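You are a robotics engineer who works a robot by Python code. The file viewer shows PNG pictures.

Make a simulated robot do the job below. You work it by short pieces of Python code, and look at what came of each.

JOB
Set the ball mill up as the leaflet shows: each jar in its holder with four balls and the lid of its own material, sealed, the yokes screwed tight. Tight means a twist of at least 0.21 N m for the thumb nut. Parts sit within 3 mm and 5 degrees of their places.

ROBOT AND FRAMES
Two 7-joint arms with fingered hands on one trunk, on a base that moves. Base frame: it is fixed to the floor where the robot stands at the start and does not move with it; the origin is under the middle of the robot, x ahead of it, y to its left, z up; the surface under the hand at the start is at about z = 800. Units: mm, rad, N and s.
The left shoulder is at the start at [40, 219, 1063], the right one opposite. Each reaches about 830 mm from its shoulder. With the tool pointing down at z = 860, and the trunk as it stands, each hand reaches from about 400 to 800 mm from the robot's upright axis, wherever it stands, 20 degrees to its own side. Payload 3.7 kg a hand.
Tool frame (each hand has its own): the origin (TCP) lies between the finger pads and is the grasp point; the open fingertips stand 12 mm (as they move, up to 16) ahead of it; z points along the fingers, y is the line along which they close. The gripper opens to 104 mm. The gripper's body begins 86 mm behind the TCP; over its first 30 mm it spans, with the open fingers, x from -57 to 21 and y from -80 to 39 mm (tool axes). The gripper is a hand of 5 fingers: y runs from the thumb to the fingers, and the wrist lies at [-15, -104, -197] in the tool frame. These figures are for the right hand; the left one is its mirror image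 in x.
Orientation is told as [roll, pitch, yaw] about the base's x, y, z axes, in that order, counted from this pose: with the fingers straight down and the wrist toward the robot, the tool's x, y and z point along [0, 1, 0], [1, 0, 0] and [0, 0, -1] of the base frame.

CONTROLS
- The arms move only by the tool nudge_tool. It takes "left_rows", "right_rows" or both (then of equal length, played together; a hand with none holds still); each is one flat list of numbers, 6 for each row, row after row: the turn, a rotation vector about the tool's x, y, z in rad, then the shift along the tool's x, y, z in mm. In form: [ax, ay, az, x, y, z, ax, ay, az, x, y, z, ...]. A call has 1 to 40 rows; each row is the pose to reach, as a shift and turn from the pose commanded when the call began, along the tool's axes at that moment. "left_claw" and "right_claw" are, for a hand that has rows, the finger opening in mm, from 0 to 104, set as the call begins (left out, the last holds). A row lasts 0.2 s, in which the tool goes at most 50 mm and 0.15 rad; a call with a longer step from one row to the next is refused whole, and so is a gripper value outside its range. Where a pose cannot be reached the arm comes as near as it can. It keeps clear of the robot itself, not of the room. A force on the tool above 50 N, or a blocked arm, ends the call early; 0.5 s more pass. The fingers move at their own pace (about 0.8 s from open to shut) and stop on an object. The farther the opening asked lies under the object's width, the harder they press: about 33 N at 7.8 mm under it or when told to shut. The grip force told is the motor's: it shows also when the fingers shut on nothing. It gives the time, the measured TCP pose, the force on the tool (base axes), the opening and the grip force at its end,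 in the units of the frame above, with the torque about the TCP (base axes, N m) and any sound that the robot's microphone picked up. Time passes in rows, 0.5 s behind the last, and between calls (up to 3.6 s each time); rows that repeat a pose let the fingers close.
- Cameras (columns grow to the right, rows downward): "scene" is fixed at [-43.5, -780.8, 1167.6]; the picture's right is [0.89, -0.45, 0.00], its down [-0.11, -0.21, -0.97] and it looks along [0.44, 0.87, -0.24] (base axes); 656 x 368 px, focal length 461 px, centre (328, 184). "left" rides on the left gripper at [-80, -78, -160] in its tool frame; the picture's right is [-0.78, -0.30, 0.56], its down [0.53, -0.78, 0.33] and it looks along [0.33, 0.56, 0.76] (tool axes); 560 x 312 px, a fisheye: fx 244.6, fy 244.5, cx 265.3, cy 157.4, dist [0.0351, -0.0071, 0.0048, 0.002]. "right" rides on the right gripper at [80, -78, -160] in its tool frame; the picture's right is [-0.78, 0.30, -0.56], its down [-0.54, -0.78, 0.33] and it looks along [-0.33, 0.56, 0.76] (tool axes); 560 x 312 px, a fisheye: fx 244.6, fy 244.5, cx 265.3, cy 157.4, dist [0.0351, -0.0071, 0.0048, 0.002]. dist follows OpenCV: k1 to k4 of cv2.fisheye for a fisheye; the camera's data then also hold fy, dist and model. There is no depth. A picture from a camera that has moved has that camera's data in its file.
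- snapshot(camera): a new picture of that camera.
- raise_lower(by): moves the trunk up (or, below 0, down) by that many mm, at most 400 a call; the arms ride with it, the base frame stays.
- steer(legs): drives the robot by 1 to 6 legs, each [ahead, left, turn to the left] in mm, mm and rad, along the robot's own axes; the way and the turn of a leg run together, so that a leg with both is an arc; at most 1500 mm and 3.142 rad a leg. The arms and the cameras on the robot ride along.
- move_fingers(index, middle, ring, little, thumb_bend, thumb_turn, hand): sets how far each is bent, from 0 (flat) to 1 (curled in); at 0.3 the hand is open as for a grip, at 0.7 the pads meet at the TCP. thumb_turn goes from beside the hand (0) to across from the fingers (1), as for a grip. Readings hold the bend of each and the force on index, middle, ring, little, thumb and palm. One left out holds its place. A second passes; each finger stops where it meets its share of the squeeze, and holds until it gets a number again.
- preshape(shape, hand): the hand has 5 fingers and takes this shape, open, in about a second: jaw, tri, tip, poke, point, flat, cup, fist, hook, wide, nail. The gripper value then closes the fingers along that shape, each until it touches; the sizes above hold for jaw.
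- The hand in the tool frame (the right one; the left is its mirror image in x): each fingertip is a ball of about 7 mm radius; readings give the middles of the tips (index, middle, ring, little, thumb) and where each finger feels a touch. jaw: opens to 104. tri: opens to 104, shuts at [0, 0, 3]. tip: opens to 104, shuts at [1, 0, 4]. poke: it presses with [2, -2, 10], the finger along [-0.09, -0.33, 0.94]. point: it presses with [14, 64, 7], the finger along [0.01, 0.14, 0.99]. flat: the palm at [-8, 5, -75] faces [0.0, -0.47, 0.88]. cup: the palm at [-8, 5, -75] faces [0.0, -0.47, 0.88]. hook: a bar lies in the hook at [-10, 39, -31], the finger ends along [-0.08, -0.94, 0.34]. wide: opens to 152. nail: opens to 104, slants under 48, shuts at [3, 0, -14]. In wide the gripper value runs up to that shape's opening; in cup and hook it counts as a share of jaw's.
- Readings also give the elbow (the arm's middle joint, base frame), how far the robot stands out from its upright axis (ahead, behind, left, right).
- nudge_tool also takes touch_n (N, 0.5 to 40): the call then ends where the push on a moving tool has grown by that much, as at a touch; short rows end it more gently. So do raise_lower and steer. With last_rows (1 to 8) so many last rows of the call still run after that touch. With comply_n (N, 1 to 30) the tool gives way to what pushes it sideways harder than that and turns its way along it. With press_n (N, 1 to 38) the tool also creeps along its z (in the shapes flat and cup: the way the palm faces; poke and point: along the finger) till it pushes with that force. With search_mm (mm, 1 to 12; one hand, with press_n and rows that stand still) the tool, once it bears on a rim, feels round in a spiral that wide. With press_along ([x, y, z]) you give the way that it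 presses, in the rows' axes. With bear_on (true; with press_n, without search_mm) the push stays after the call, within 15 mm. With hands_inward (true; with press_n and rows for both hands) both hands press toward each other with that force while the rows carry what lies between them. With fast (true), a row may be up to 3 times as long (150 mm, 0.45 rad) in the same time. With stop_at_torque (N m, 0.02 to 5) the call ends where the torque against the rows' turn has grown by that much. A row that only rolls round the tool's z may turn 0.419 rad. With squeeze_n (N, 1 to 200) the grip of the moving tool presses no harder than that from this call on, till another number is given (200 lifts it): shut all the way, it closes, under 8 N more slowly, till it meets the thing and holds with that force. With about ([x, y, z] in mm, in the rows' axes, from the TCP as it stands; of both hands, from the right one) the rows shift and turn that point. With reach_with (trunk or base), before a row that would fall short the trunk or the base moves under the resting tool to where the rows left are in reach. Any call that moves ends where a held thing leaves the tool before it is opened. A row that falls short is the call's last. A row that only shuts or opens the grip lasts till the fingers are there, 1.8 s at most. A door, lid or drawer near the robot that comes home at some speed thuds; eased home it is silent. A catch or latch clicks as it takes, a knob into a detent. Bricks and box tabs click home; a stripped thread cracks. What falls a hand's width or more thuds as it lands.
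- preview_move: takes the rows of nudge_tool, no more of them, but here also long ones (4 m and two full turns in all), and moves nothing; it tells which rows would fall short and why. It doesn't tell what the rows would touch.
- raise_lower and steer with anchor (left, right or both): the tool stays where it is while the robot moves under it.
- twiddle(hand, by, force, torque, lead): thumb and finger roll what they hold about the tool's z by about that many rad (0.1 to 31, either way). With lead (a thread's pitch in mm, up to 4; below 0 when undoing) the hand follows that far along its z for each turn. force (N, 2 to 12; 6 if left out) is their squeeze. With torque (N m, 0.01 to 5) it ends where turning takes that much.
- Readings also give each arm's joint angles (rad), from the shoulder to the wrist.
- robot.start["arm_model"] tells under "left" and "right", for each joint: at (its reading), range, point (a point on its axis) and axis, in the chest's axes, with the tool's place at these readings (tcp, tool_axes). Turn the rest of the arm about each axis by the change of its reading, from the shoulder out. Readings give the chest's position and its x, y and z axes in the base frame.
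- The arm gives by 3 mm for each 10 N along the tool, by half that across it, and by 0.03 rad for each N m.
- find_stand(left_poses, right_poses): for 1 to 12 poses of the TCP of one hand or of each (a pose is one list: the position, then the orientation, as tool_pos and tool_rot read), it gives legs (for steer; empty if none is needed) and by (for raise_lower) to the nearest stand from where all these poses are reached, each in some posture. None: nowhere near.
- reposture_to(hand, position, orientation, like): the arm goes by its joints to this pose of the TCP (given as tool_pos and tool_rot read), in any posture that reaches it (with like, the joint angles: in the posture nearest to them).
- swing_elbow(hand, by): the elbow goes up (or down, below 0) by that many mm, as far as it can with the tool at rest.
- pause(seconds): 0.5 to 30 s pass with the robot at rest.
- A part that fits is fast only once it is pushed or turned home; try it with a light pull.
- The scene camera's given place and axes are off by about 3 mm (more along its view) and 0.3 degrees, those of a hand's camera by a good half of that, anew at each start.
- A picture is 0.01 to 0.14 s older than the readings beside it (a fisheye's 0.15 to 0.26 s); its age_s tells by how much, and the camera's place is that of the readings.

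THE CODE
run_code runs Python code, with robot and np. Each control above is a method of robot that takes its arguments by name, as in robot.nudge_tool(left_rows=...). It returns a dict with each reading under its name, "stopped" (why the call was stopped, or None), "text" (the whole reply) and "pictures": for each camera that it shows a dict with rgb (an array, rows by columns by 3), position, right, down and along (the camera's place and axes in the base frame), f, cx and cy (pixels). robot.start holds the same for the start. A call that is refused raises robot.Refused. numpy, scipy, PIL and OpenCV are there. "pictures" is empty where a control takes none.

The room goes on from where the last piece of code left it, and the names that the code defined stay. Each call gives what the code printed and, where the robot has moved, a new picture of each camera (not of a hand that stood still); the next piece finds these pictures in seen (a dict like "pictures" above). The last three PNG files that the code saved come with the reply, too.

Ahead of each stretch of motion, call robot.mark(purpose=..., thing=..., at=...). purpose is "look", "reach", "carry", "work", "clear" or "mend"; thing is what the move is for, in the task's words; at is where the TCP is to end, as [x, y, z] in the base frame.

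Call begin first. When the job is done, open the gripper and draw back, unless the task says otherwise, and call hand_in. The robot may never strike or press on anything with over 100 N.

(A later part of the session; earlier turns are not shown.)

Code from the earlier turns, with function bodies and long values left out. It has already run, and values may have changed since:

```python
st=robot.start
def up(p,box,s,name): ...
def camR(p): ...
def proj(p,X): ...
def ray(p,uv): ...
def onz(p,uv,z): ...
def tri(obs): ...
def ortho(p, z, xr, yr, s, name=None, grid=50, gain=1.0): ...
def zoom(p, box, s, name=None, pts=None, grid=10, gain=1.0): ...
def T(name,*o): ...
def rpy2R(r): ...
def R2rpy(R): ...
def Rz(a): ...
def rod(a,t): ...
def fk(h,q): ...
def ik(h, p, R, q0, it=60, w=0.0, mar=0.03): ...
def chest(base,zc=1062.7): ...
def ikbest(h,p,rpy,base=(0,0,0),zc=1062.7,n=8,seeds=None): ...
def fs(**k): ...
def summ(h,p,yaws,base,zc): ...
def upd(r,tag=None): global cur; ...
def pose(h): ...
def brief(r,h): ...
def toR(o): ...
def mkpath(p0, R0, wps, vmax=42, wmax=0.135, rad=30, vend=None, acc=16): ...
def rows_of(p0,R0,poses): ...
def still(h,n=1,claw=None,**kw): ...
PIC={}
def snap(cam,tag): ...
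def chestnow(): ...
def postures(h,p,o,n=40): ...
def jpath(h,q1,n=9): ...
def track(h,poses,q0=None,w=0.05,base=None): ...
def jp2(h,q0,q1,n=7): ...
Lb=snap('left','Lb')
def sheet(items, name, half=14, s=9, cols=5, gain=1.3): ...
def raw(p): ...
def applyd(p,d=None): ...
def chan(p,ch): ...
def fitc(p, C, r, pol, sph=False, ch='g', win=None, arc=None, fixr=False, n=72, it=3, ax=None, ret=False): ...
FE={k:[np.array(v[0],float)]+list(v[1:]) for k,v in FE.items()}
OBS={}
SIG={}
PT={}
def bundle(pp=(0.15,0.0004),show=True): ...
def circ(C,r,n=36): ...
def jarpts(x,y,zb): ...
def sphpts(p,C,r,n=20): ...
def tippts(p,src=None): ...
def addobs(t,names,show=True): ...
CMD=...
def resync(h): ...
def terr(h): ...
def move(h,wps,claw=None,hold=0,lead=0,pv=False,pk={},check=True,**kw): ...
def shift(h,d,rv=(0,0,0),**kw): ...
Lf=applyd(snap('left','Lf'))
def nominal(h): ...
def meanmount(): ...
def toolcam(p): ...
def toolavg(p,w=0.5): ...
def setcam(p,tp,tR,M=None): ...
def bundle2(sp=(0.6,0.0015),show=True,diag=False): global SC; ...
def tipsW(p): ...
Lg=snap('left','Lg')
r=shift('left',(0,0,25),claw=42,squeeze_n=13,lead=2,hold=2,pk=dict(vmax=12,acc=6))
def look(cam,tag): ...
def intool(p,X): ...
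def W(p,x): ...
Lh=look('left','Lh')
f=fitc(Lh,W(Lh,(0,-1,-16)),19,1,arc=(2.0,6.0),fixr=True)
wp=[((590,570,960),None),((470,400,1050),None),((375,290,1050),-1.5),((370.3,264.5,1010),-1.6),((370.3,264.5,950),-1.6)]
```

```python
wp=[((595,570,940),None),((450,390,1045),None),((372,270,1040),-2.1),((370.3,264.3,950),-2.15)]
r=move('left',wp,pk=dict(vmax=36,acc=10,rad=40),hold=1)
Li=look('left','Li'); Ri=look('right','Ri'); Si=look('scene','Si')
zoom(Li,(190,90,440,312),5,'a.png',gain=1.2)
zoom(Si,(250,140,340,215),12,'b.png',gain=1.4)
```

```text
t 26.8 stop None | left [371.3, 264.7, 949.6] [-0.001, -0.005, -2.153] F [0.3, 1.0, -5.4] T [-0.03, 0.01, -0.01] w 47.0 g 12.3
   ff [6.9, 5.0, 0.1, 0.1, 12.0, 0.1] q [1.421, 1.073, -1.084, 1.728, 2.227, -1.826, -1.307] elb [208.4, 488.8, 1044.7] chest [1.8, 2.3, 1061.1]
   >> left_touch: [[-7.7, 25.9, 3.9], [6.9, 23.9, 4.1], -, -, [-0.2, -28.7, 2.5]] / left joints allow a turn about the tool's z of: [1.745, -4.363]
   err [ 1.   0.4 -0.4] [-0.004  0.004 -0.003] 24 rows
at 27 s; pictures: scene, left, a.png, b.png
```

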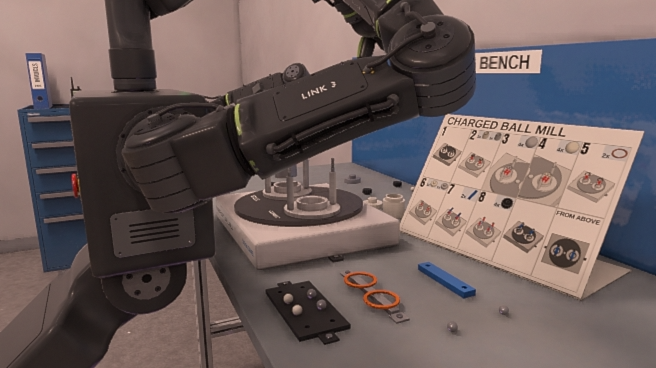

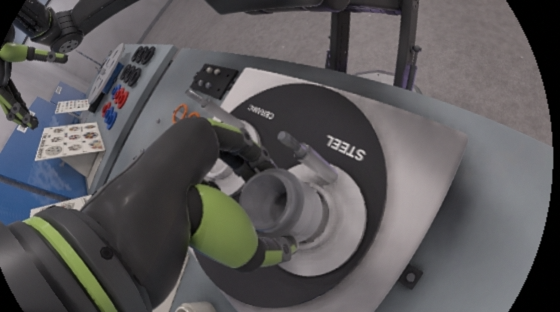

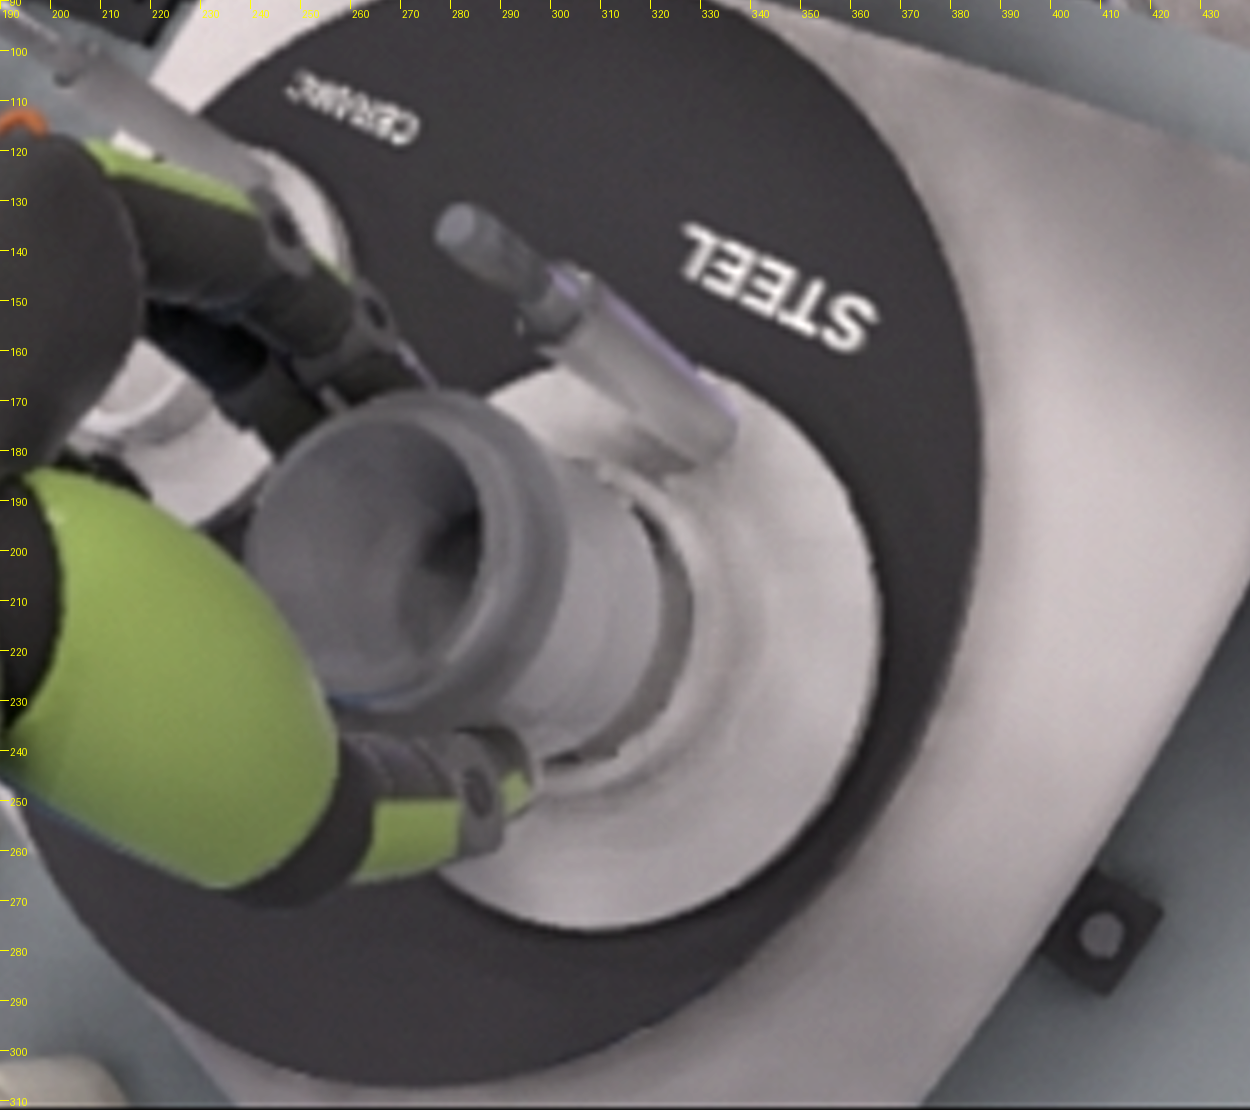

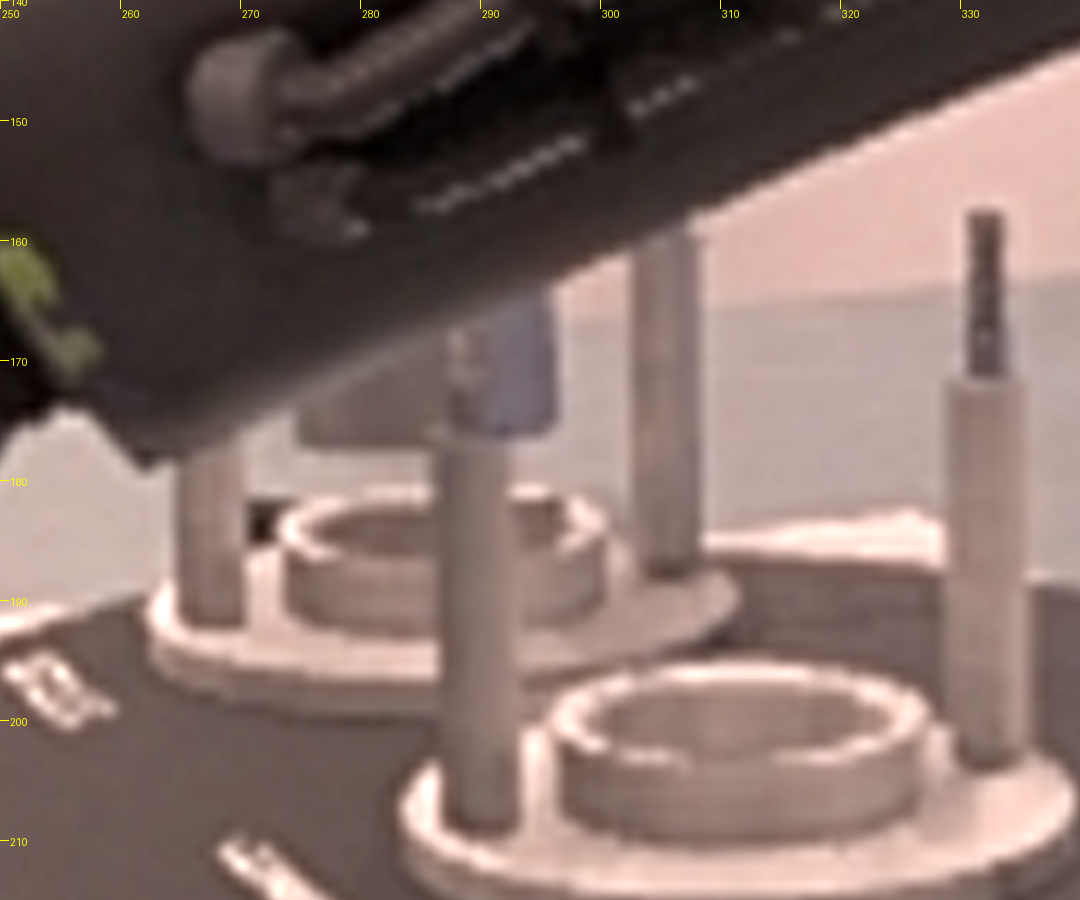

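```python
FE['pS']=[np.array([370.1,264.2,876]),60,-1,0]; FE['pC']=[np.array([363.6,104.6,876]),60,-1,0]; FE['disc']=[np.array([366.8,184.5,868]),148,1,0]
it=addobs('L0',['pS','pC'])+addobs('R0',['pC'])+addobs('Li',['pS'])
def silh(p,Cb,Ct,r):
    # silhouette + ends of a cylinder
    return np.vstack([circ(Cb,r),circ(Ct,r)])
OBS[('Li','scrL')]=np.array([410,276.8]); OBS[('Li','sSn')]=np.array([281.3,134.8]); OBS[('L0','sSn')]=np.array([368.3,285.2]); SIG[('L0','sSn')]=0.5;SIG[('Li','sSn')]=0.3
print(onz(Lb,(493.3,237.3),804)); OBS[('Lb','scrL')]=fitc(Lb,onz(Lb,(493.3,237.3),804),4.5,-1)['uv']
bundle2(sp=(0.55,0.001),show=['pS','pC','hS','hC','sSn','scrL','sCf','shCf','shCn'],diag=False)
print(Li['ep'],R2rpy(Li['eR']))
hx,hy=PT['pS'][:2]
fb=fitc(Li,(368,264,911),28,-1,arc=(0.9,3.6),fixr=True); print('bottom',fb['C'],fb['res'],fb['n'])
ft=fitc(Li,W(Li,(-1,-1.5,-15)),19,1,arc=(1.0,4.0),fixr=True); print('top',ft['C'],ft['res'],ft['n'],intool(Li,ft['C']))
fh=fitc(Li,(hx,hy,892),30,1,arc=(0.9,3.3)); print('holder',fh['C'],fh['r'],fh['res'],fh['n'])
zoom(Li,(225,150,375,285),8,'a.png',gain=1.2,pts=np.vstack([fb['E'],ft['E'],circ((hx,hy,892),29.5),circ((hx,hy,892),35),circ((hx,hy,876),35)]))
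zoom(Si,(260,155,315,200),20,'b.png',gain=1.4,pts=np.vstack([circ(fb['C'],28),circ((hx,hy,892),35)]))
```

```text
L0 pS [370.3 265.2 876. ] 61.6 0.13 0.92
L0 pC [364.  105.1 876. ] 61.5 0.14 0.93
R0 pC [364.2 105.1 876. ] 61.7 0.13 0.9
Li pS [373.8 264.1 876. ] 60.9 0.14 0.57
[374.44570339 385.92756174 804.        ]
left [-1.18  1.51  1.03] [ 0.003  -0.0019 -0.0015] +- [0.5882 0.5666 0.6319 0.0014 0.0013 0.0013]
right [-1.56 -0.56 -1.47] [-0.0012 -0.0021  0.001 ] +- [1.0353 0.8541 0.9666 0.0017 0.0017 0.0015]
scene [2.6  0.27 0.25] [-0.002  -0.0022  0.0059] +- [1.8191 1.8013 2.4352 0.0015 0.0016 0.003 ]
hC [364.7 102.8 892.2] +- [0.7 0.8 1.2] {'S0': [-0.1, 0.3], 'L0': [0.6, -0.2], 'R0': [-0.3, -0.4]}
hS [371.2 262.4 892.4] +- [0.8 0.9 1.5] {'S0': [-0.1, 0.0], 'L0': [-0.0, -0.1]}
pC [365.2 103.3 876.2] +- [0.6 0.7 1.5] {'L0': [-0.0, -0.0], 'R0': [-0.0, 0.0]}
pS [371.5 263.7 874.3] +- [0.4 0.5 1.8] {'L0': [0.0, 0.0], 'Li': [-0.0, 0.0]}
sCf [415.  100.9 981.3] +- [0.7 0.7 1.1] {'S0': [0.2, 0.1], 'L0': [0.2, 0.0], 'R0': [-0.2, -0.1]}
sSn [321.4 265.2 978.5] +- [0.6 0.8 1.4] {'Li': [0.0, -0.0], 'L0': [-0.1, -0.2]}
scrL [376.4 385.2 807.6] +- [0.5 0.6 2.9] {'Li': [0.0, -0.0], 'Lb': [0.0, -0.0]}
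shCf [415.3 102.  950.5] +- [0.7 0.7 1.1] {'S0': [0.1, -0.2], 'L0': [-0.1, 0.4], 'R0': [0.3, 0.0]}
shCn [314.9 106.  951.1] +- [0.6 0.7 1.2] {'S0': [0.0, -0.3], 'L0': [-0.3, 0.2], 'R0': [0.4, 0.2]}
[371.58207074 265.91220088 949.68598587] [ 0.0001874  -0.00466553 -2.15255078]
bottom [370.36395314 266.64429189 911.        ] 0.10844049589901061 0.7777777777777778
top [367.76254527 269.09496348 964.67863669] 0.06608675735558656 0.75 [ -4.93730118  -0.49044981 -14.99602772]
holder [371.41939685 263.91040846 892.        ] 30.1203720913262 0.17241751528842286 1.0
at 27 s; pictures: a.png, b.png
```

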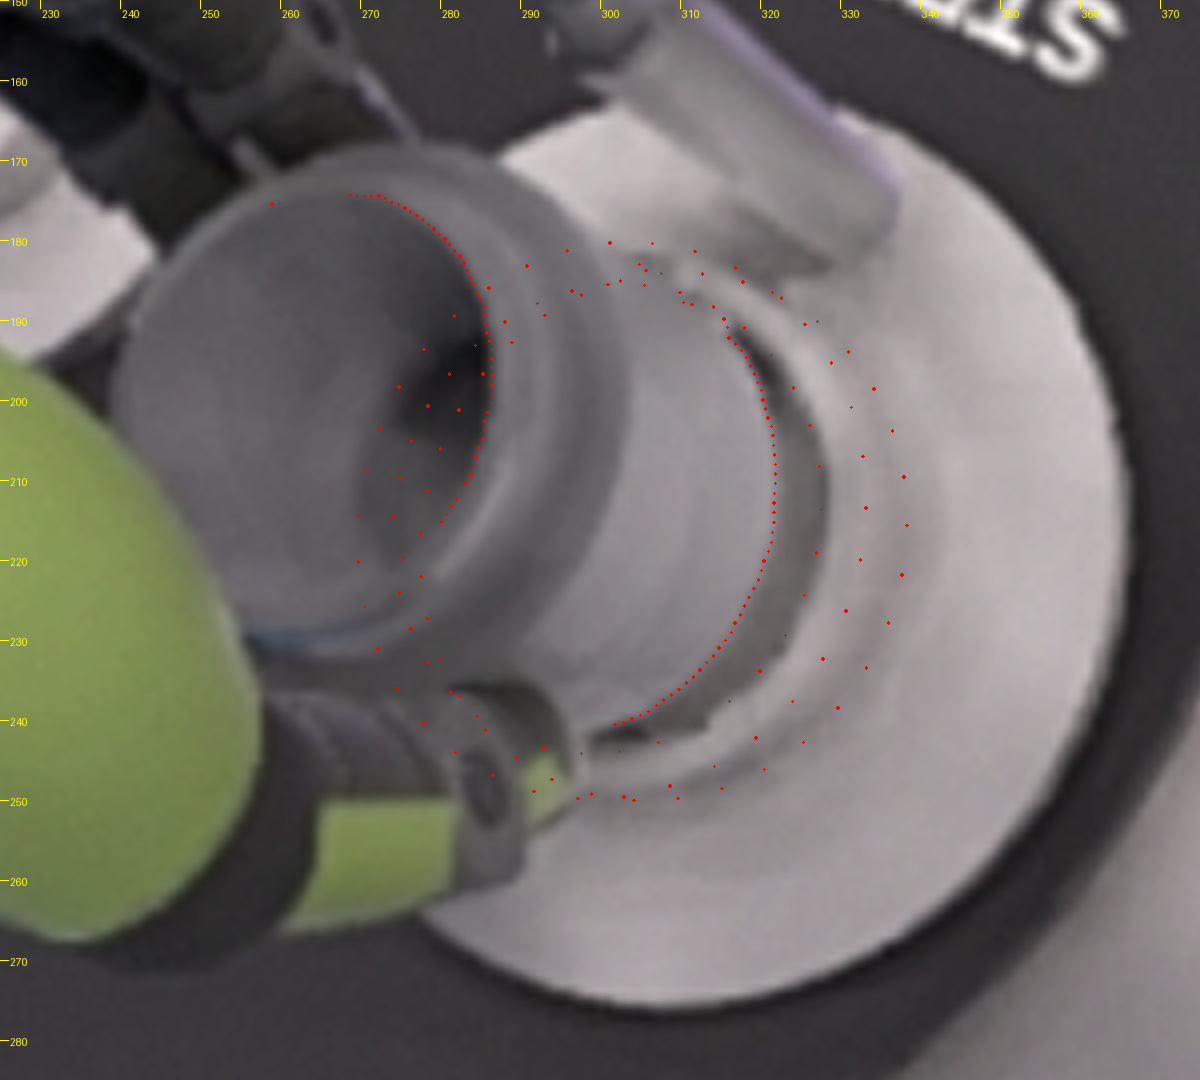

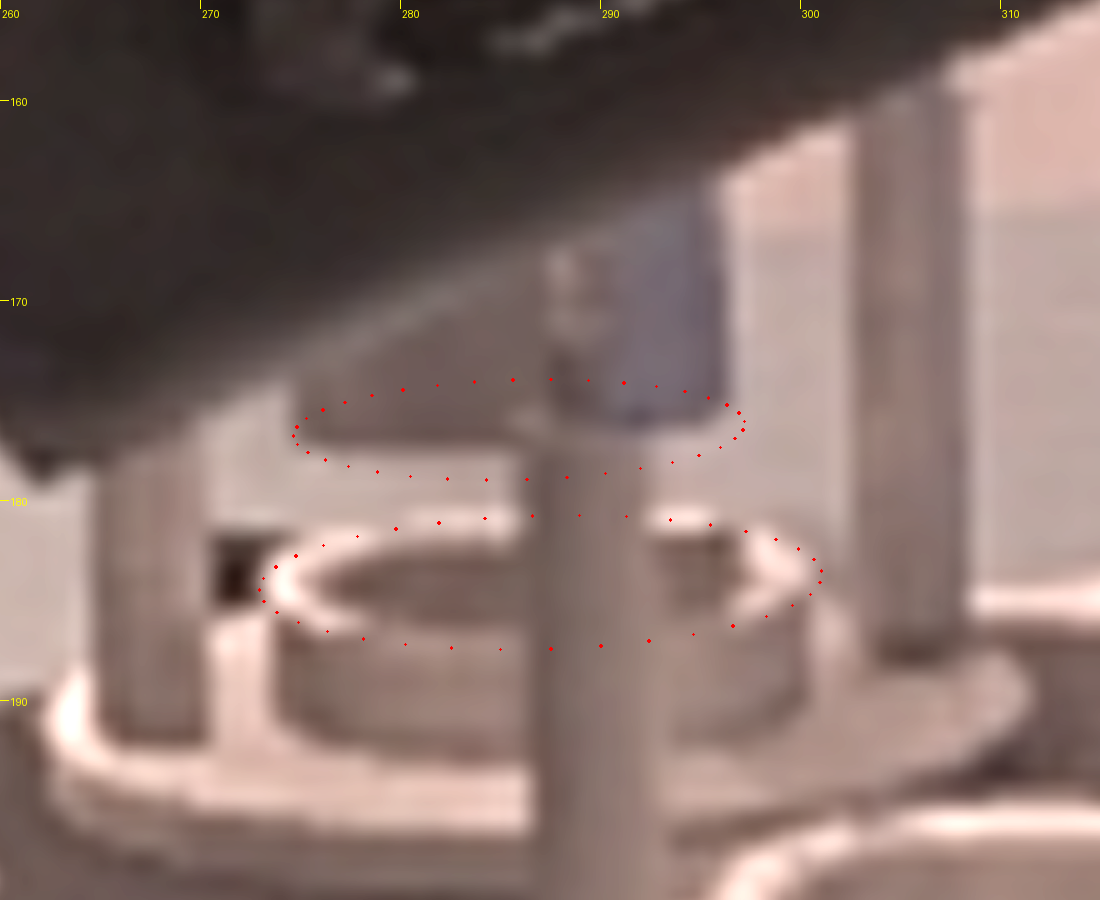

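```python
p,R=CMD['left']; t=p+np.array([1.8,-4.2,0])
r=move('left',[((t[0],t[1],938),None),((t[0],t[1],908),None)],pk=dict(vmax=5,acc=5,rad=4),touch_n=6)
Lj=look('left','Lj'); Sj=look('scene','Sj')
zoom(Lj,(225,150,375,285),7,'a.png',gain=1.2)
zoom(Sj,(260,155,315,200),18,'b.png',gain=1.4)
```

```text
t 28.8 stop stopped in row 7 (left hand): the force on the tool changed by as much as was asked; the commanded pose now lies on the row's line, as far along as the tool got | left [373.2, 258.4, 925.6] [-0.001, -0.005, -2.153] F [-0.8, 0.7, -5.4] T [-0.01, 0.0, -0.01] w 46.8 g 13.0
   ff [7.2, 5.0, 0.0, 0.0, 12.4, 0.0] q [1.367, 1.072, -1.093, 1.745, 2.187, -1.78, -1.332] elb [203.8, 488.9, 1035.6] chest [1.8, 2.3, 1061.0]
   >> left_touch: [[-8.9, 26.9, 3.9], [7.0, 24.6, 4.1], -, -, [-0.7, -28.9, 2.7]] / left joints allow a turn about the tool's z of: [1.92, -4.189] / stopped in row 7 (left hand): the force on the tool changed by as much as was asked; the commanded pose now lies on the row's line, as far along as the tool got
   err [ 1.1 -1.7 17.6] [-0.004  0.004 -0.003] 9 rows
   (resynced)
at 29 s; pictures: scene, left, a.png, b.png
```

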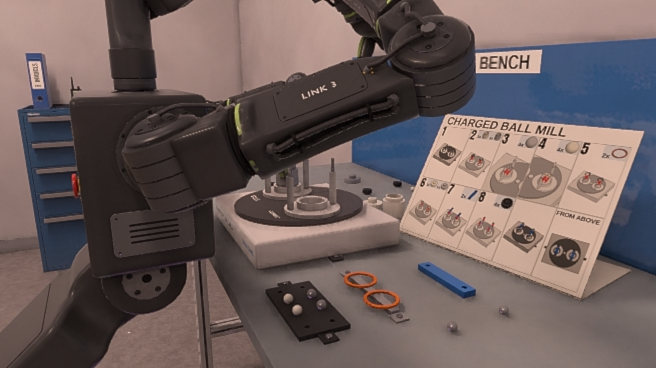

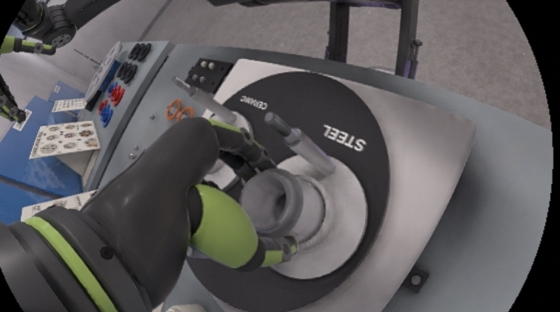

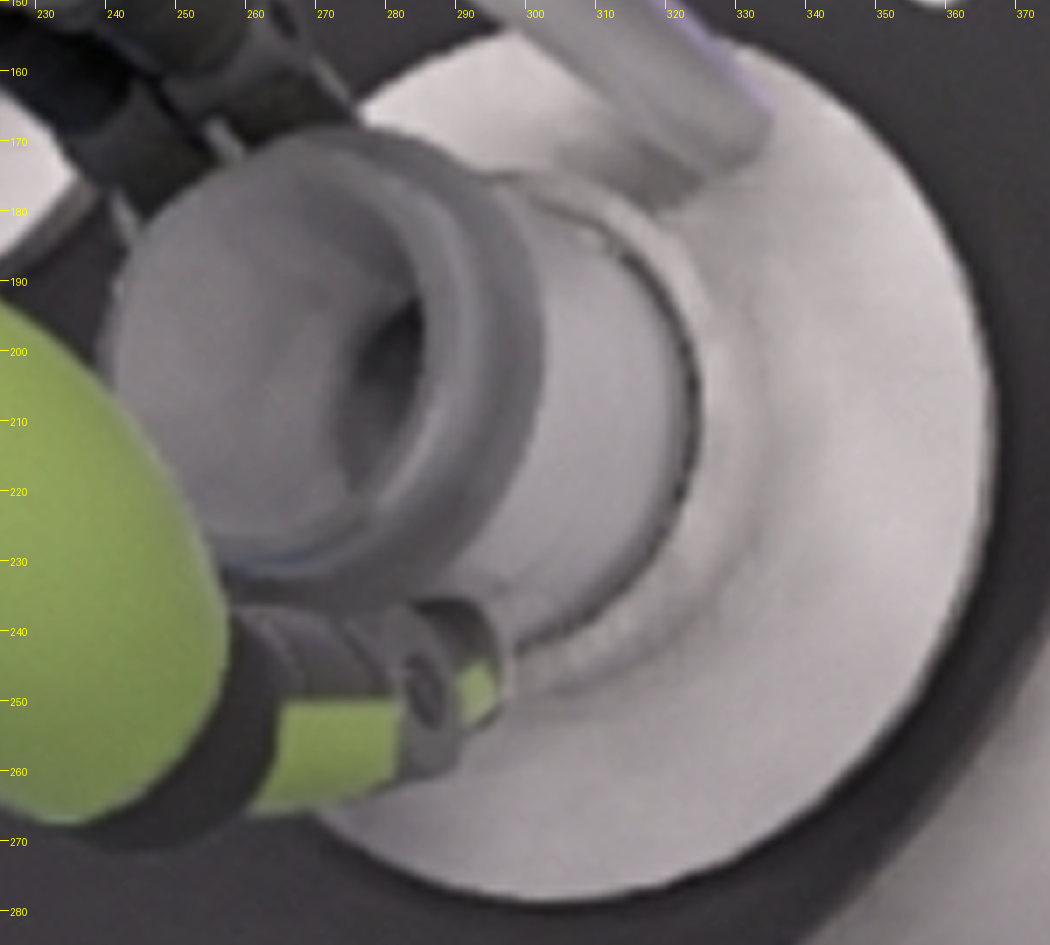

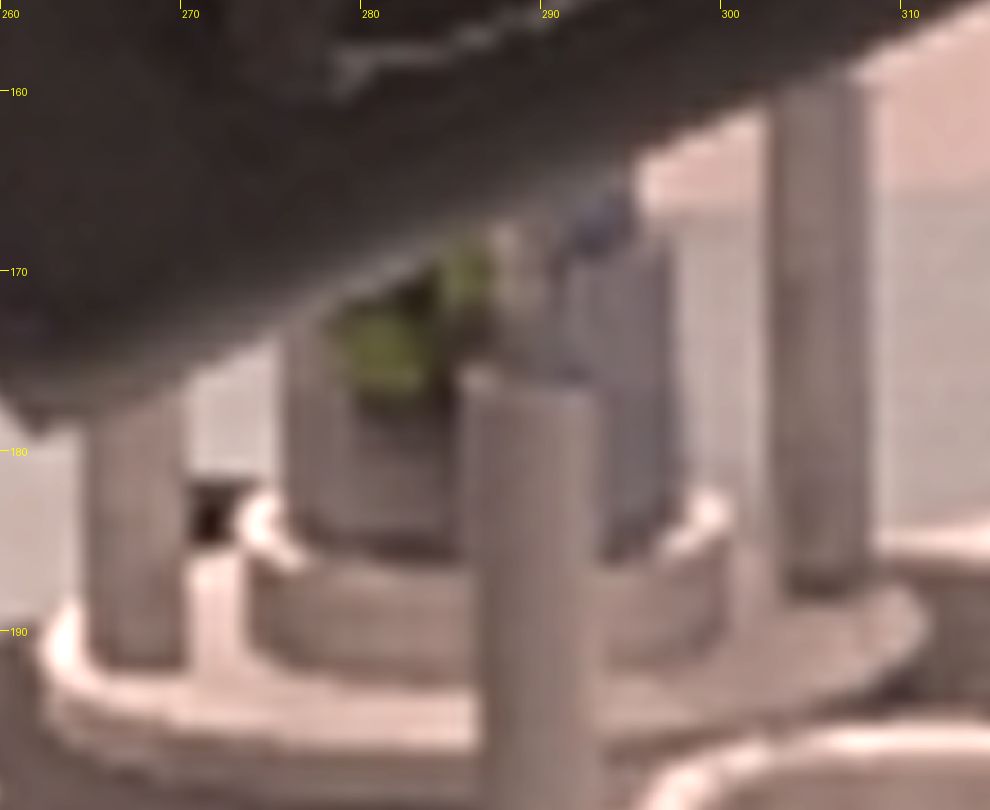

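```python
p,R=CMD['left']
r=move('left',[(p+[-0.4,1.3,-1.5],None),(p+[-0.4,1.5,-20],None)],pk=dict(vmax=3,acc=3,rad=1),touch_n=9)
Lj=look('left','Lj'); Sj=look('scene','Sj')
zoom(Lj,(225,150,375,285),6,'a.png',gain=1.2)
zoom(Sj,(260,155,315,200),16,'b.png',gain=1.4)
```

```text
t 30.7 stop stopped in row 7 (left hand): the force on the tool changed by as much as was asked; the commanded pose now lies on the row's line, as far along as the tool got | left [371.9, 260.4, 915.0] [-0.001, -0.003, -2.153] F [1.6, -0.7, -2.4] T [0.05, -0.02, -0.01] w 46.2 g 13.3
   ff [7.0, 5.3, 0.0, 0.1, 12.5, 0.1] q [1.339, 1.08, -1.093, 1.751, 2.169, -1.765, -1.353] elb [206.0, 492.2, 1031.4] chest [1.7, 2.0, 1061.0]
   >> left_touch: [[-9.0, 26.1, 3.8], [6.4, 23.9, 4.2], -, -, [0.0, -28.8, 2.5]] / left joints allow a turn about the tool's z of: [1.92, -4.189] / stopped in row 7 (left hand): the force on the tool changed by as much as was asked; the commanded pose now lies on the row's line, as far along as the tool got
   err [-0.9  0.5  9.4] [ 0.002 -0.001  0.   ] 7 rows
   (resynced)
at 31 s; pictures: scene, left, a.png, b.png
```

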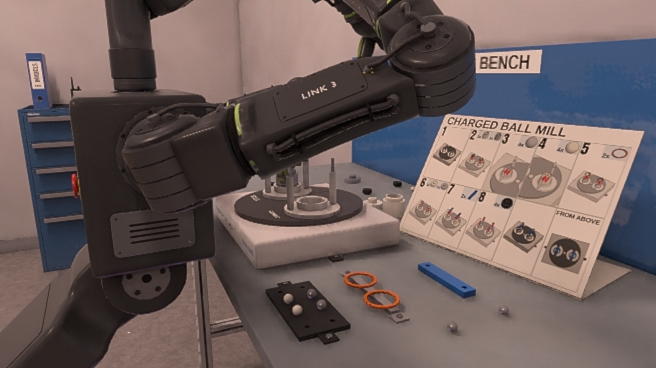

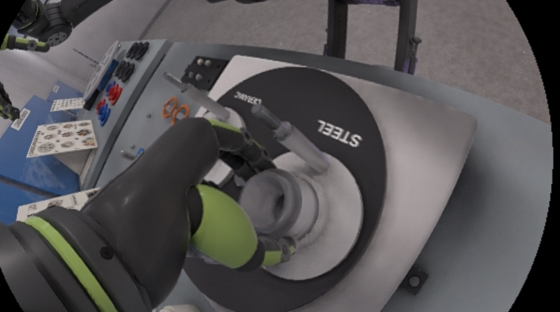

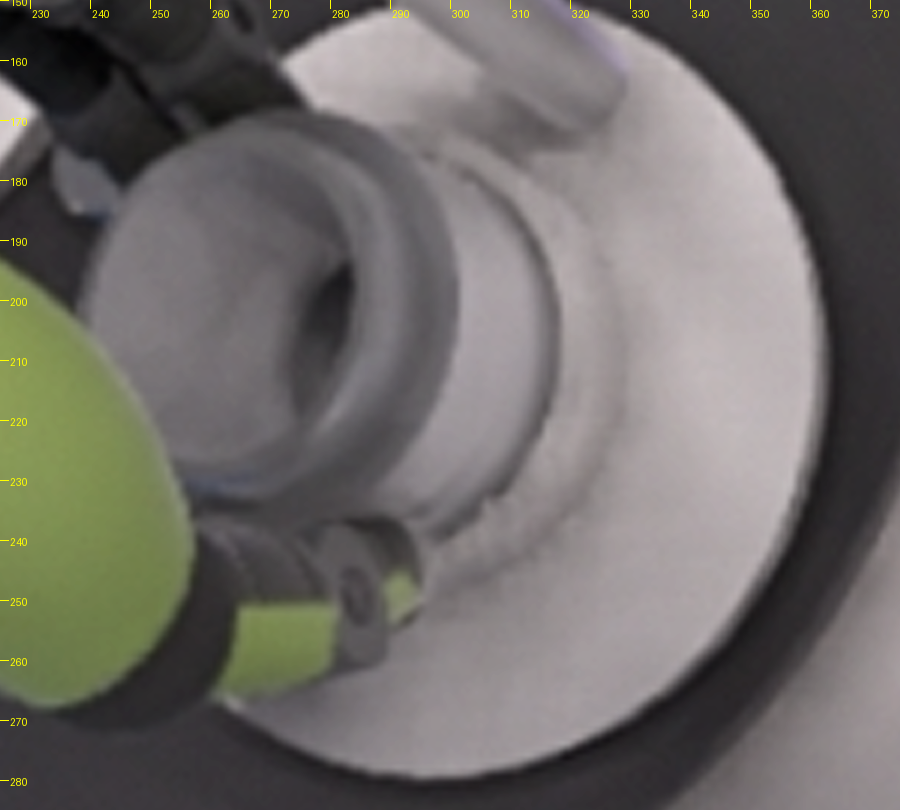

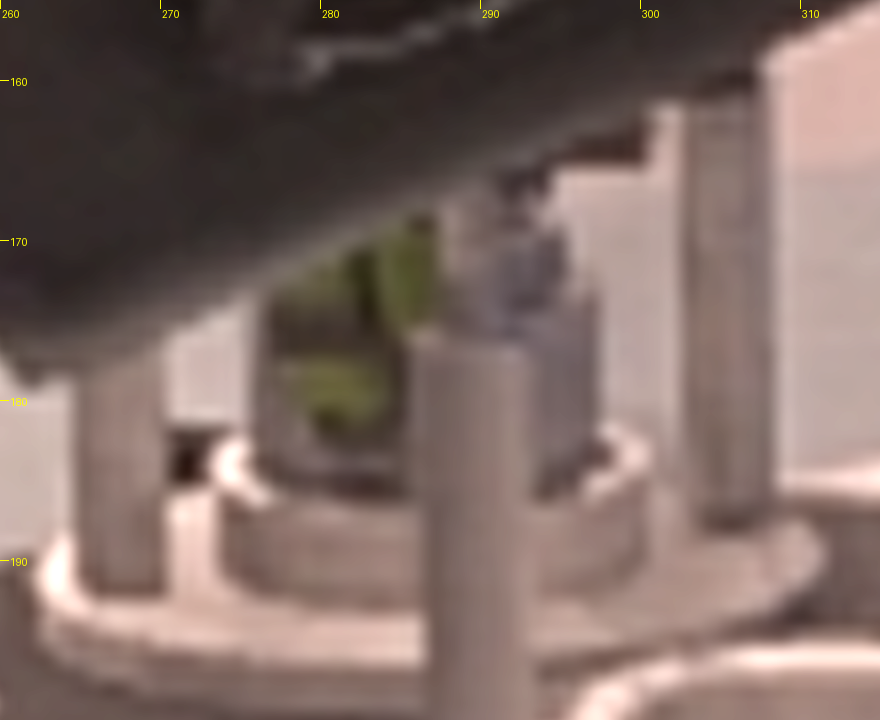

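```python
robot.mark(purpose='clear',thing='steel jar',at=[372,261,1020])
r=still('left',1,claw=70)
robot.mark(purpose='reach',thing='ceramic jar',at=[627.5,169,836])
print(PT['cjar']); cx,cy=PT['cjar'][:2]; p,R=CMD['left']
r=move('left',[((p[0],p[1],1025),R),((560,200,1020),None),((cx,cy,930),-1.0),((cx,cy,885),-1.0)],pk=dict(rad=25),hold=1)
Lk=look('left','Lk'); Sk=look('scene','Sk'); Rk=look('right','Rk')
f=fitc(Lk,PT['cjar'],19,1); print(f['C'],f['r'],f['res'],f['n'],Lk['ep'])
zoom(Lk,(225,150,375,285),6,'a.png',gain=1.2,pts=jarpts(f['C'][0],f['C'][1],799.5))
zoom(Sk,(260,155,315,200),16,'b.png',gain=1.4,pts=jarpts(371.5,263.7,876)[36:])
```

```text
t 32.0 stop None | left [370.6, 261.2, 914.4] [-0.001, -0.005, -2.152] F [-0.9, 0.6, -0.1] T [0.03, -0.03, -0.02] w 71.6 g 0.1
   ff [0.0, 0.0, 0.0, 0.0, 0.0, 0.0] q [1.335, 1.082, -1.093, 1.752, 2.169, -1.763, -1.354] elb [202.1, 491.9, 1030.0] chest [1.4, 2.0, 1061.1]
   >> left_mean force: [0.39, -0.39, -0.11] / right_mean force: [0.07, 0.13, 0.3] / left joints allow a turn about the tool's z of: [1.92, -4.189]
[627.37424818 168.69088039 852.18421866]
t 36.0 stop None | left [628.4, 169.2, 883.5] [0.006, 0.005, -1.002] F [-0.4, 0.0, 0.0] T [0.0, 0.02, 0.0] w 71.5 g 0.1
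   ff [0.0, 0.0, 0.0, 0.0, 0.0, 0.0] q [1.457, 0.581, -1.262, 1.084, 1.696, -1.185, -0.571] elb [313.7, 378.0, 1037.0] chest [3.5, 0.6, 1062.4]
   >> left joints allow a turn about the tool's z of: [0.524, -2.618]
   err [ 1.   0.5 -1.5] [ 0.007 -0.002 -0.002] 16 rows
[628.26987591 168.29402514 852.18421866] 19.291576190211508 0.10546594812310772 0.8888888888888888 [628.51413667 169.45935317 883.7876088 ]
at 36 s; pictures: scene, left, a.png, b.png
```

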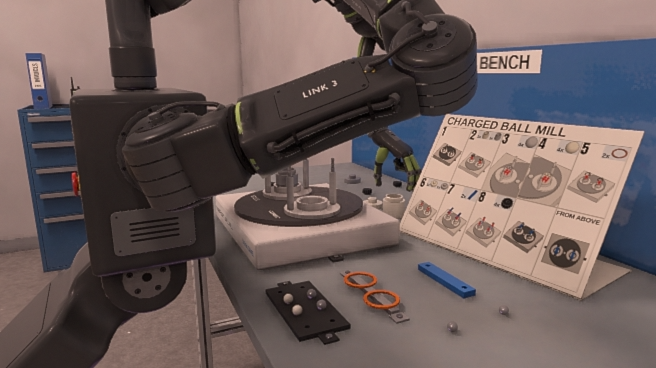

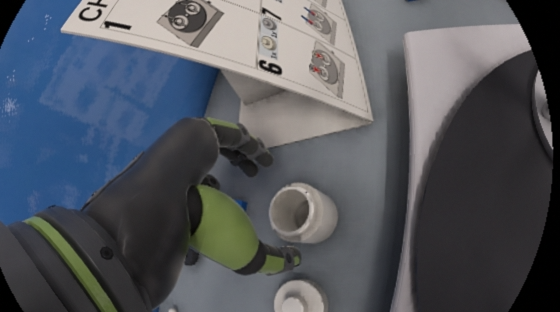

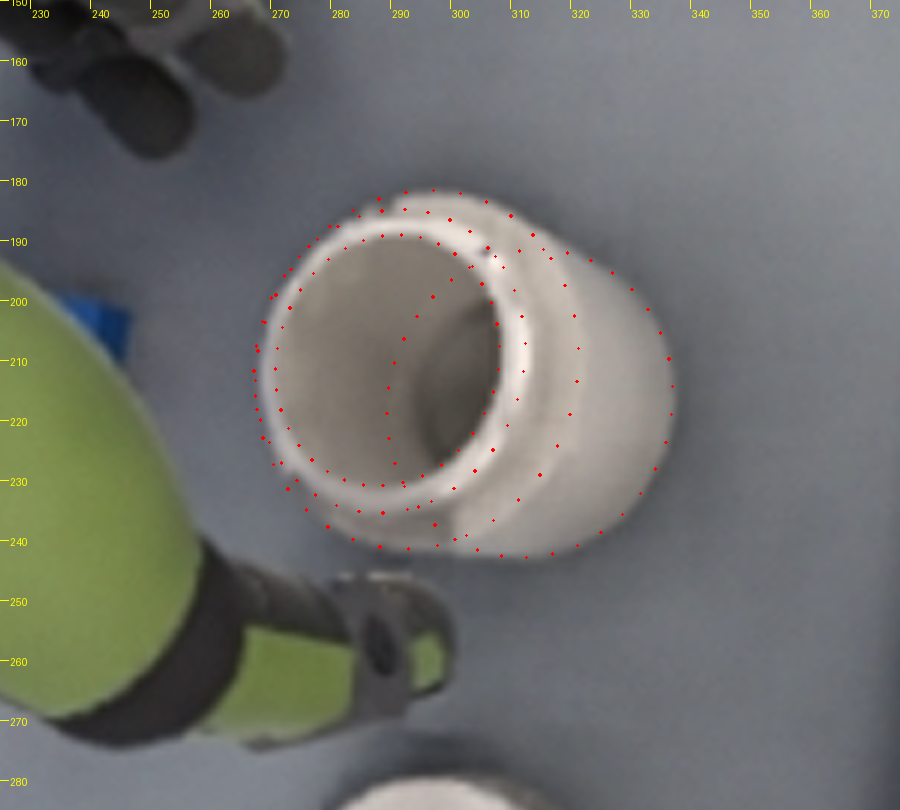

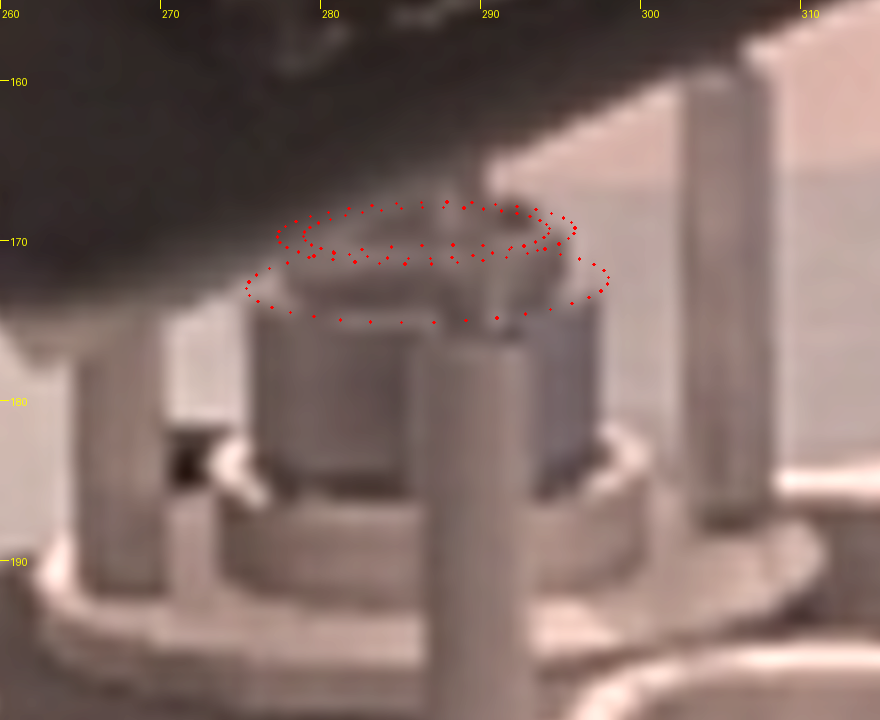

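```python
OBS[('Lk','cjar')]=f['uv']
tg=np.array([628.2,168.4,836.0]); e=terr('left')[0]
r=move('left',[(tg-[e[0],e[1],0]*np.array(0.5),-1.0)],hold=1,pk=dict(acc=10))
d=tg-pose('left')[0]; d[2]=0; print('off',d)
if np.linalg.norm(d)>1.8: r=shift('left',d,hold=1)
r=still('left',1,claw=46,squeeze_n=7); print(r['left_fingertips'])
```

```text
t 37.4 stop None | left [627.8, 171.0, 834.2] [0.006, 0.005, -1.002] F [1.2, 0.3, -0.3] T [-0.01, 0.0, 0.0] w 71.5 g 0.0
   ff [0.0, 0.0, 0.0, 0.0, 0.0, 0.0] q [1.367, 0.578, -1.258, 1.073, 1.67, -1.114, -0.611] elb [312.5, 375.3, 1015.7] chest [3.5, 0.7, 1062.4]
   >> left joints allow a turn about the tool's z of: [0.524, -2.618]
   err [ 0.1  2.9 -1.8] [ 0.007 -0.002 -0.002] 6 rows
off [ 0.4 -2.6  0. ]
t 37.9 stop None | left [629.9, 167.7, 834.7] [0.006, 0.005, -1.002] F [0.6, -0.3, -0.3] T [0.01, 0.01, -0.01] w 71.5 g 0.0
   ff [0.1, 0.1, 0.0, 0.1, 0.0, 0.0] q [1.367, 0.571, -1.26, 1.07, 1.669, -1.114, -0.609] elb [311.8, 373.9, 1013.1] chest [3.5, 0.6, 1062.4]
   >> left joints allow a turn about the tool's z of: [0.524, -2.618]
   err [ 1.8  2.2 -1.3] [ 0.007 -0.002 -0.002] 2 rows
t 39.0 stop None | left [629.9, 167.7, 834.6] [0.006, 0.005, -1.002] F [-0.2, 0.2, -0.3] T [-0.06, 0.0, -0.02] w 49.6 g 6.9
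   ff [3.4, 3.1, 0.1, 0.0, 5.9, 0.0] q [1.367, 0.571, -1.26, 1.072, 1.669, -1.112, -0.609] elb [311.8, 373.9, 1013.1] chest [3.5, 0.7, 1062.4]
   >> left_mean force: [-0.07, -0.13, -0.03] / left_touch: [[-6.9, 26.5, 4.6], [7.3, 25.3, 3.0], -, -, [0.3, -28.7, 2.6]] / right_mean force: [0.33, 0.08, 0.04] / left joints allow a turn about the tool's z of: [0.524, -2.618]
[[-9.3, 31.0, 3.9], [9.5, 29.9, 3.0], [25.2, -7.0, -59.3], [35.8, -7.6, -65.3], [-0.1, -35.5, 4.2]]
at 39 s; pictures: scene, left
```

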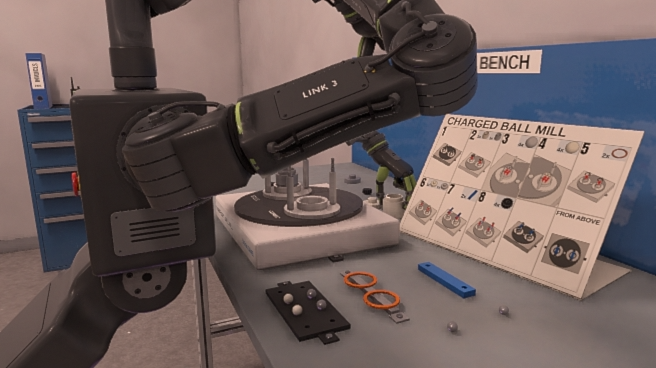

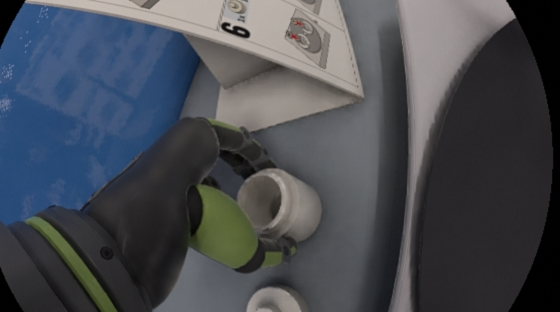

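```python
robot.mark(purpose='carry',thing='ceramic jar',at=[365,103,912])
p,R=CMD['left']
wp=[((p[0],p[1],880),R),((520,150,1040),None),((368,105,1040),-2.1),((365.5,103,940),-2.15)]
r=move('left',wp,claw=42,squeeze_n=12,lead=1,pk=dict(vmax=36,acc=10,rad=35),hold=1)
Ll=look('left','Ll'); Rl=look('right','Rl'); Sl=look('scene','Sl')
it=addobs('Ll',['pC'])
hx,hy=PT['pC'][:2]
zoom(Ll,(225,150,375,285),7,'a.png',gain=1.1,pts=circ((hx,hy,892),30))
zoom(Sl,(280,160,345,220),15,'b.png',gain=1.3)
```

```text
t 43.2 stop None | left [367.0, 104.4, 939.7] [-0.004, 0.001, -2.151] F [0.2, -0.3, -2.4] T [0.0, -0.01, 0.02] w 46.8 g 12.7
   ff [6.3, 5.9, 0.0, 0.0, 11.8, 0.0] q [1.421, 0.719, -1.119, 1.833, 2.103, -1.588, -0.955] elb [289.5, 414.6, 1034.9] chest [2.1, 0.2, 1062.1]
   >> left_touch: [[-7.0, 26.0, 3.3], [6.9, 24.8, 4.3], -, -, [-0.5, -28.3, 3.2]] / left joints allow a turn about the tool's z of: [2.269, -4.363]
   err [ 1.5  1.4 -0.3] [ 0.003  0.003 -0.001] 19 rows
Ll pC [364.8 102.6 876.2] 61.6 0.15 0.6
at 43 s; pictures: scene, left, a.png, b.png
```

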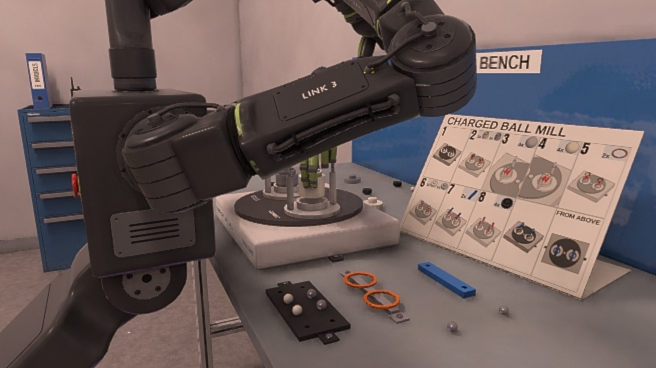

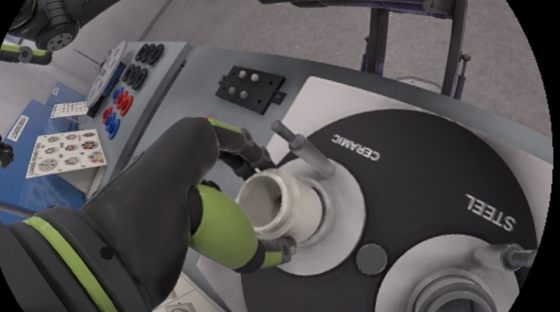

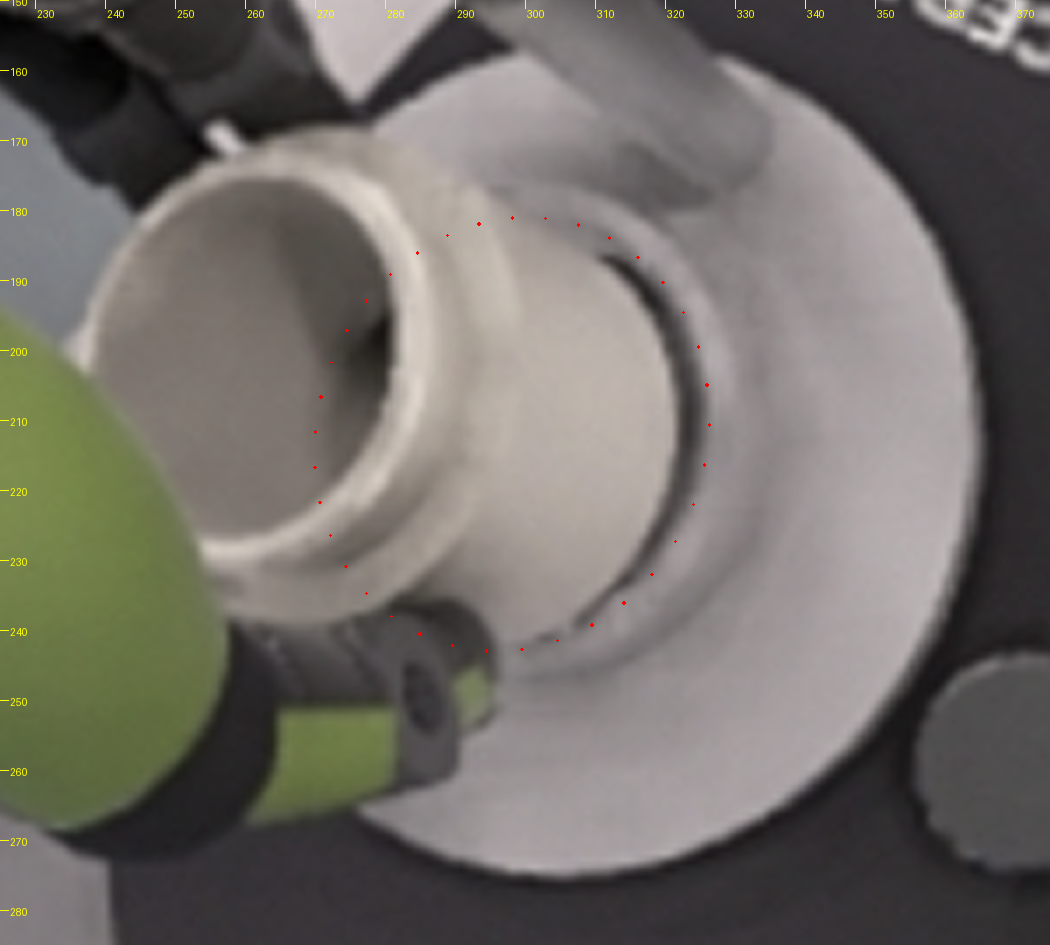

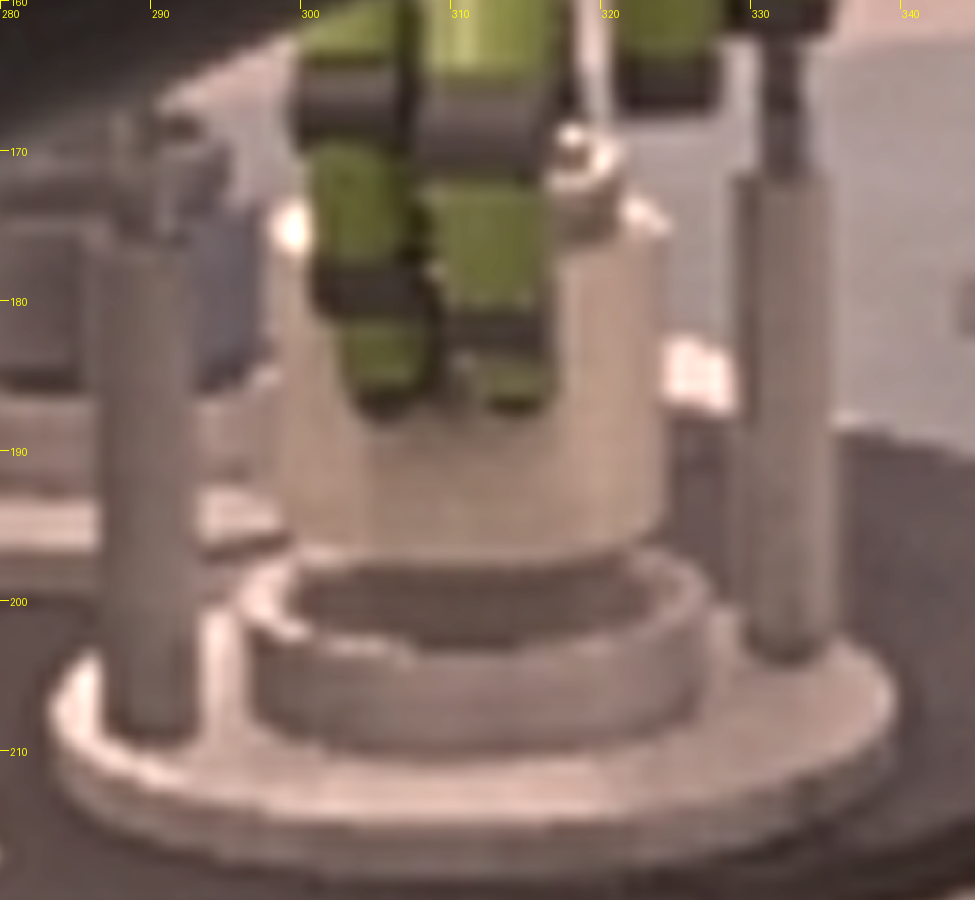

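```python
fb=fitc(Ll,(366,104.5,905.3),28,-1,arc=(0.9,3.3),fixr=True); print('bottom',fb['C'],fb['res'],fb['n'])
ft=fitc(Ll,W(Ll,(-1,-1.5,-17.5)),19.2,1,arc=(0.5,4.5),fixr=True); print('top',ft['C'],ft['res'],ft['n'],intool(Ll,ft['C']))
d=np.array([364.8,102.8])-(fb['C'][:2]*0.6+ft['C'][:2]*0.4); print(d)
assert np.linalg.norm(d)<5
p,R=CMD['left']; t=p+np.r_[d,0]
r=move('left',[((t[0],t[1],933),None),((t[0],t[1],903),None)],pk=dict(vmax=4,acc=4,rad=3),touch_n=9)
Sl=look('scene','Sl'); zoom(Sl,(280,160,345,220),12,'b.png',gain=1.3,pts=jarpts(365,103,876)[36:])
```

```text
bottom [366.04260663 106.64263736 905.3       ] 0.09712574173465605 0.8888888888888888
top [366.03704324 105.98146768 957.06609035] 0.10215447610231365 0.9861111111111112 [ -1.90378889  -0.59544703 -17.49780445]
[-1.24038127 -3.57816948]
t 45.2 stop stopped in row 8 (left hand): the force on the tool changed by as much as was asked; the commanded pose now lies on the row's line, as far along as the tool got | left [366.1, 100.5, 920.4] [-0.004, 0.001, -2.151] F [1.0, -0.9, -1.8] T [0.01, -0.02, -0.04] w 46.7 g 11.7
   ff [6.3, 5.8, 0.0, 0.1, 11.2, 0.1] q [1.381, 0.721, -1.129, 1.85, 2.068, -1.562, -0.965] elb [288.7, 412.9, 1023.0] chest [2.1, 0.1, 1062.1]
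   >> left_touch: [[-6.2, 25.7, 4.4], [7.5, 23.2, 3.8], -, -, [0.7, -28.7, 3.3]] / left joints allow a turn about the tool's z of: [2.269, -4.189] / stopped in row 8 (left hand): the force on the tool changed by as much as was asked; the commanded pose now lies on the row's line, as far along as the tool got
   err [ 1.8  1.1 17.4] [ 0.003  0.003 -0.001] 10 rows
   (resynced)
at 45 s; pictures: scene, left, b.png
```

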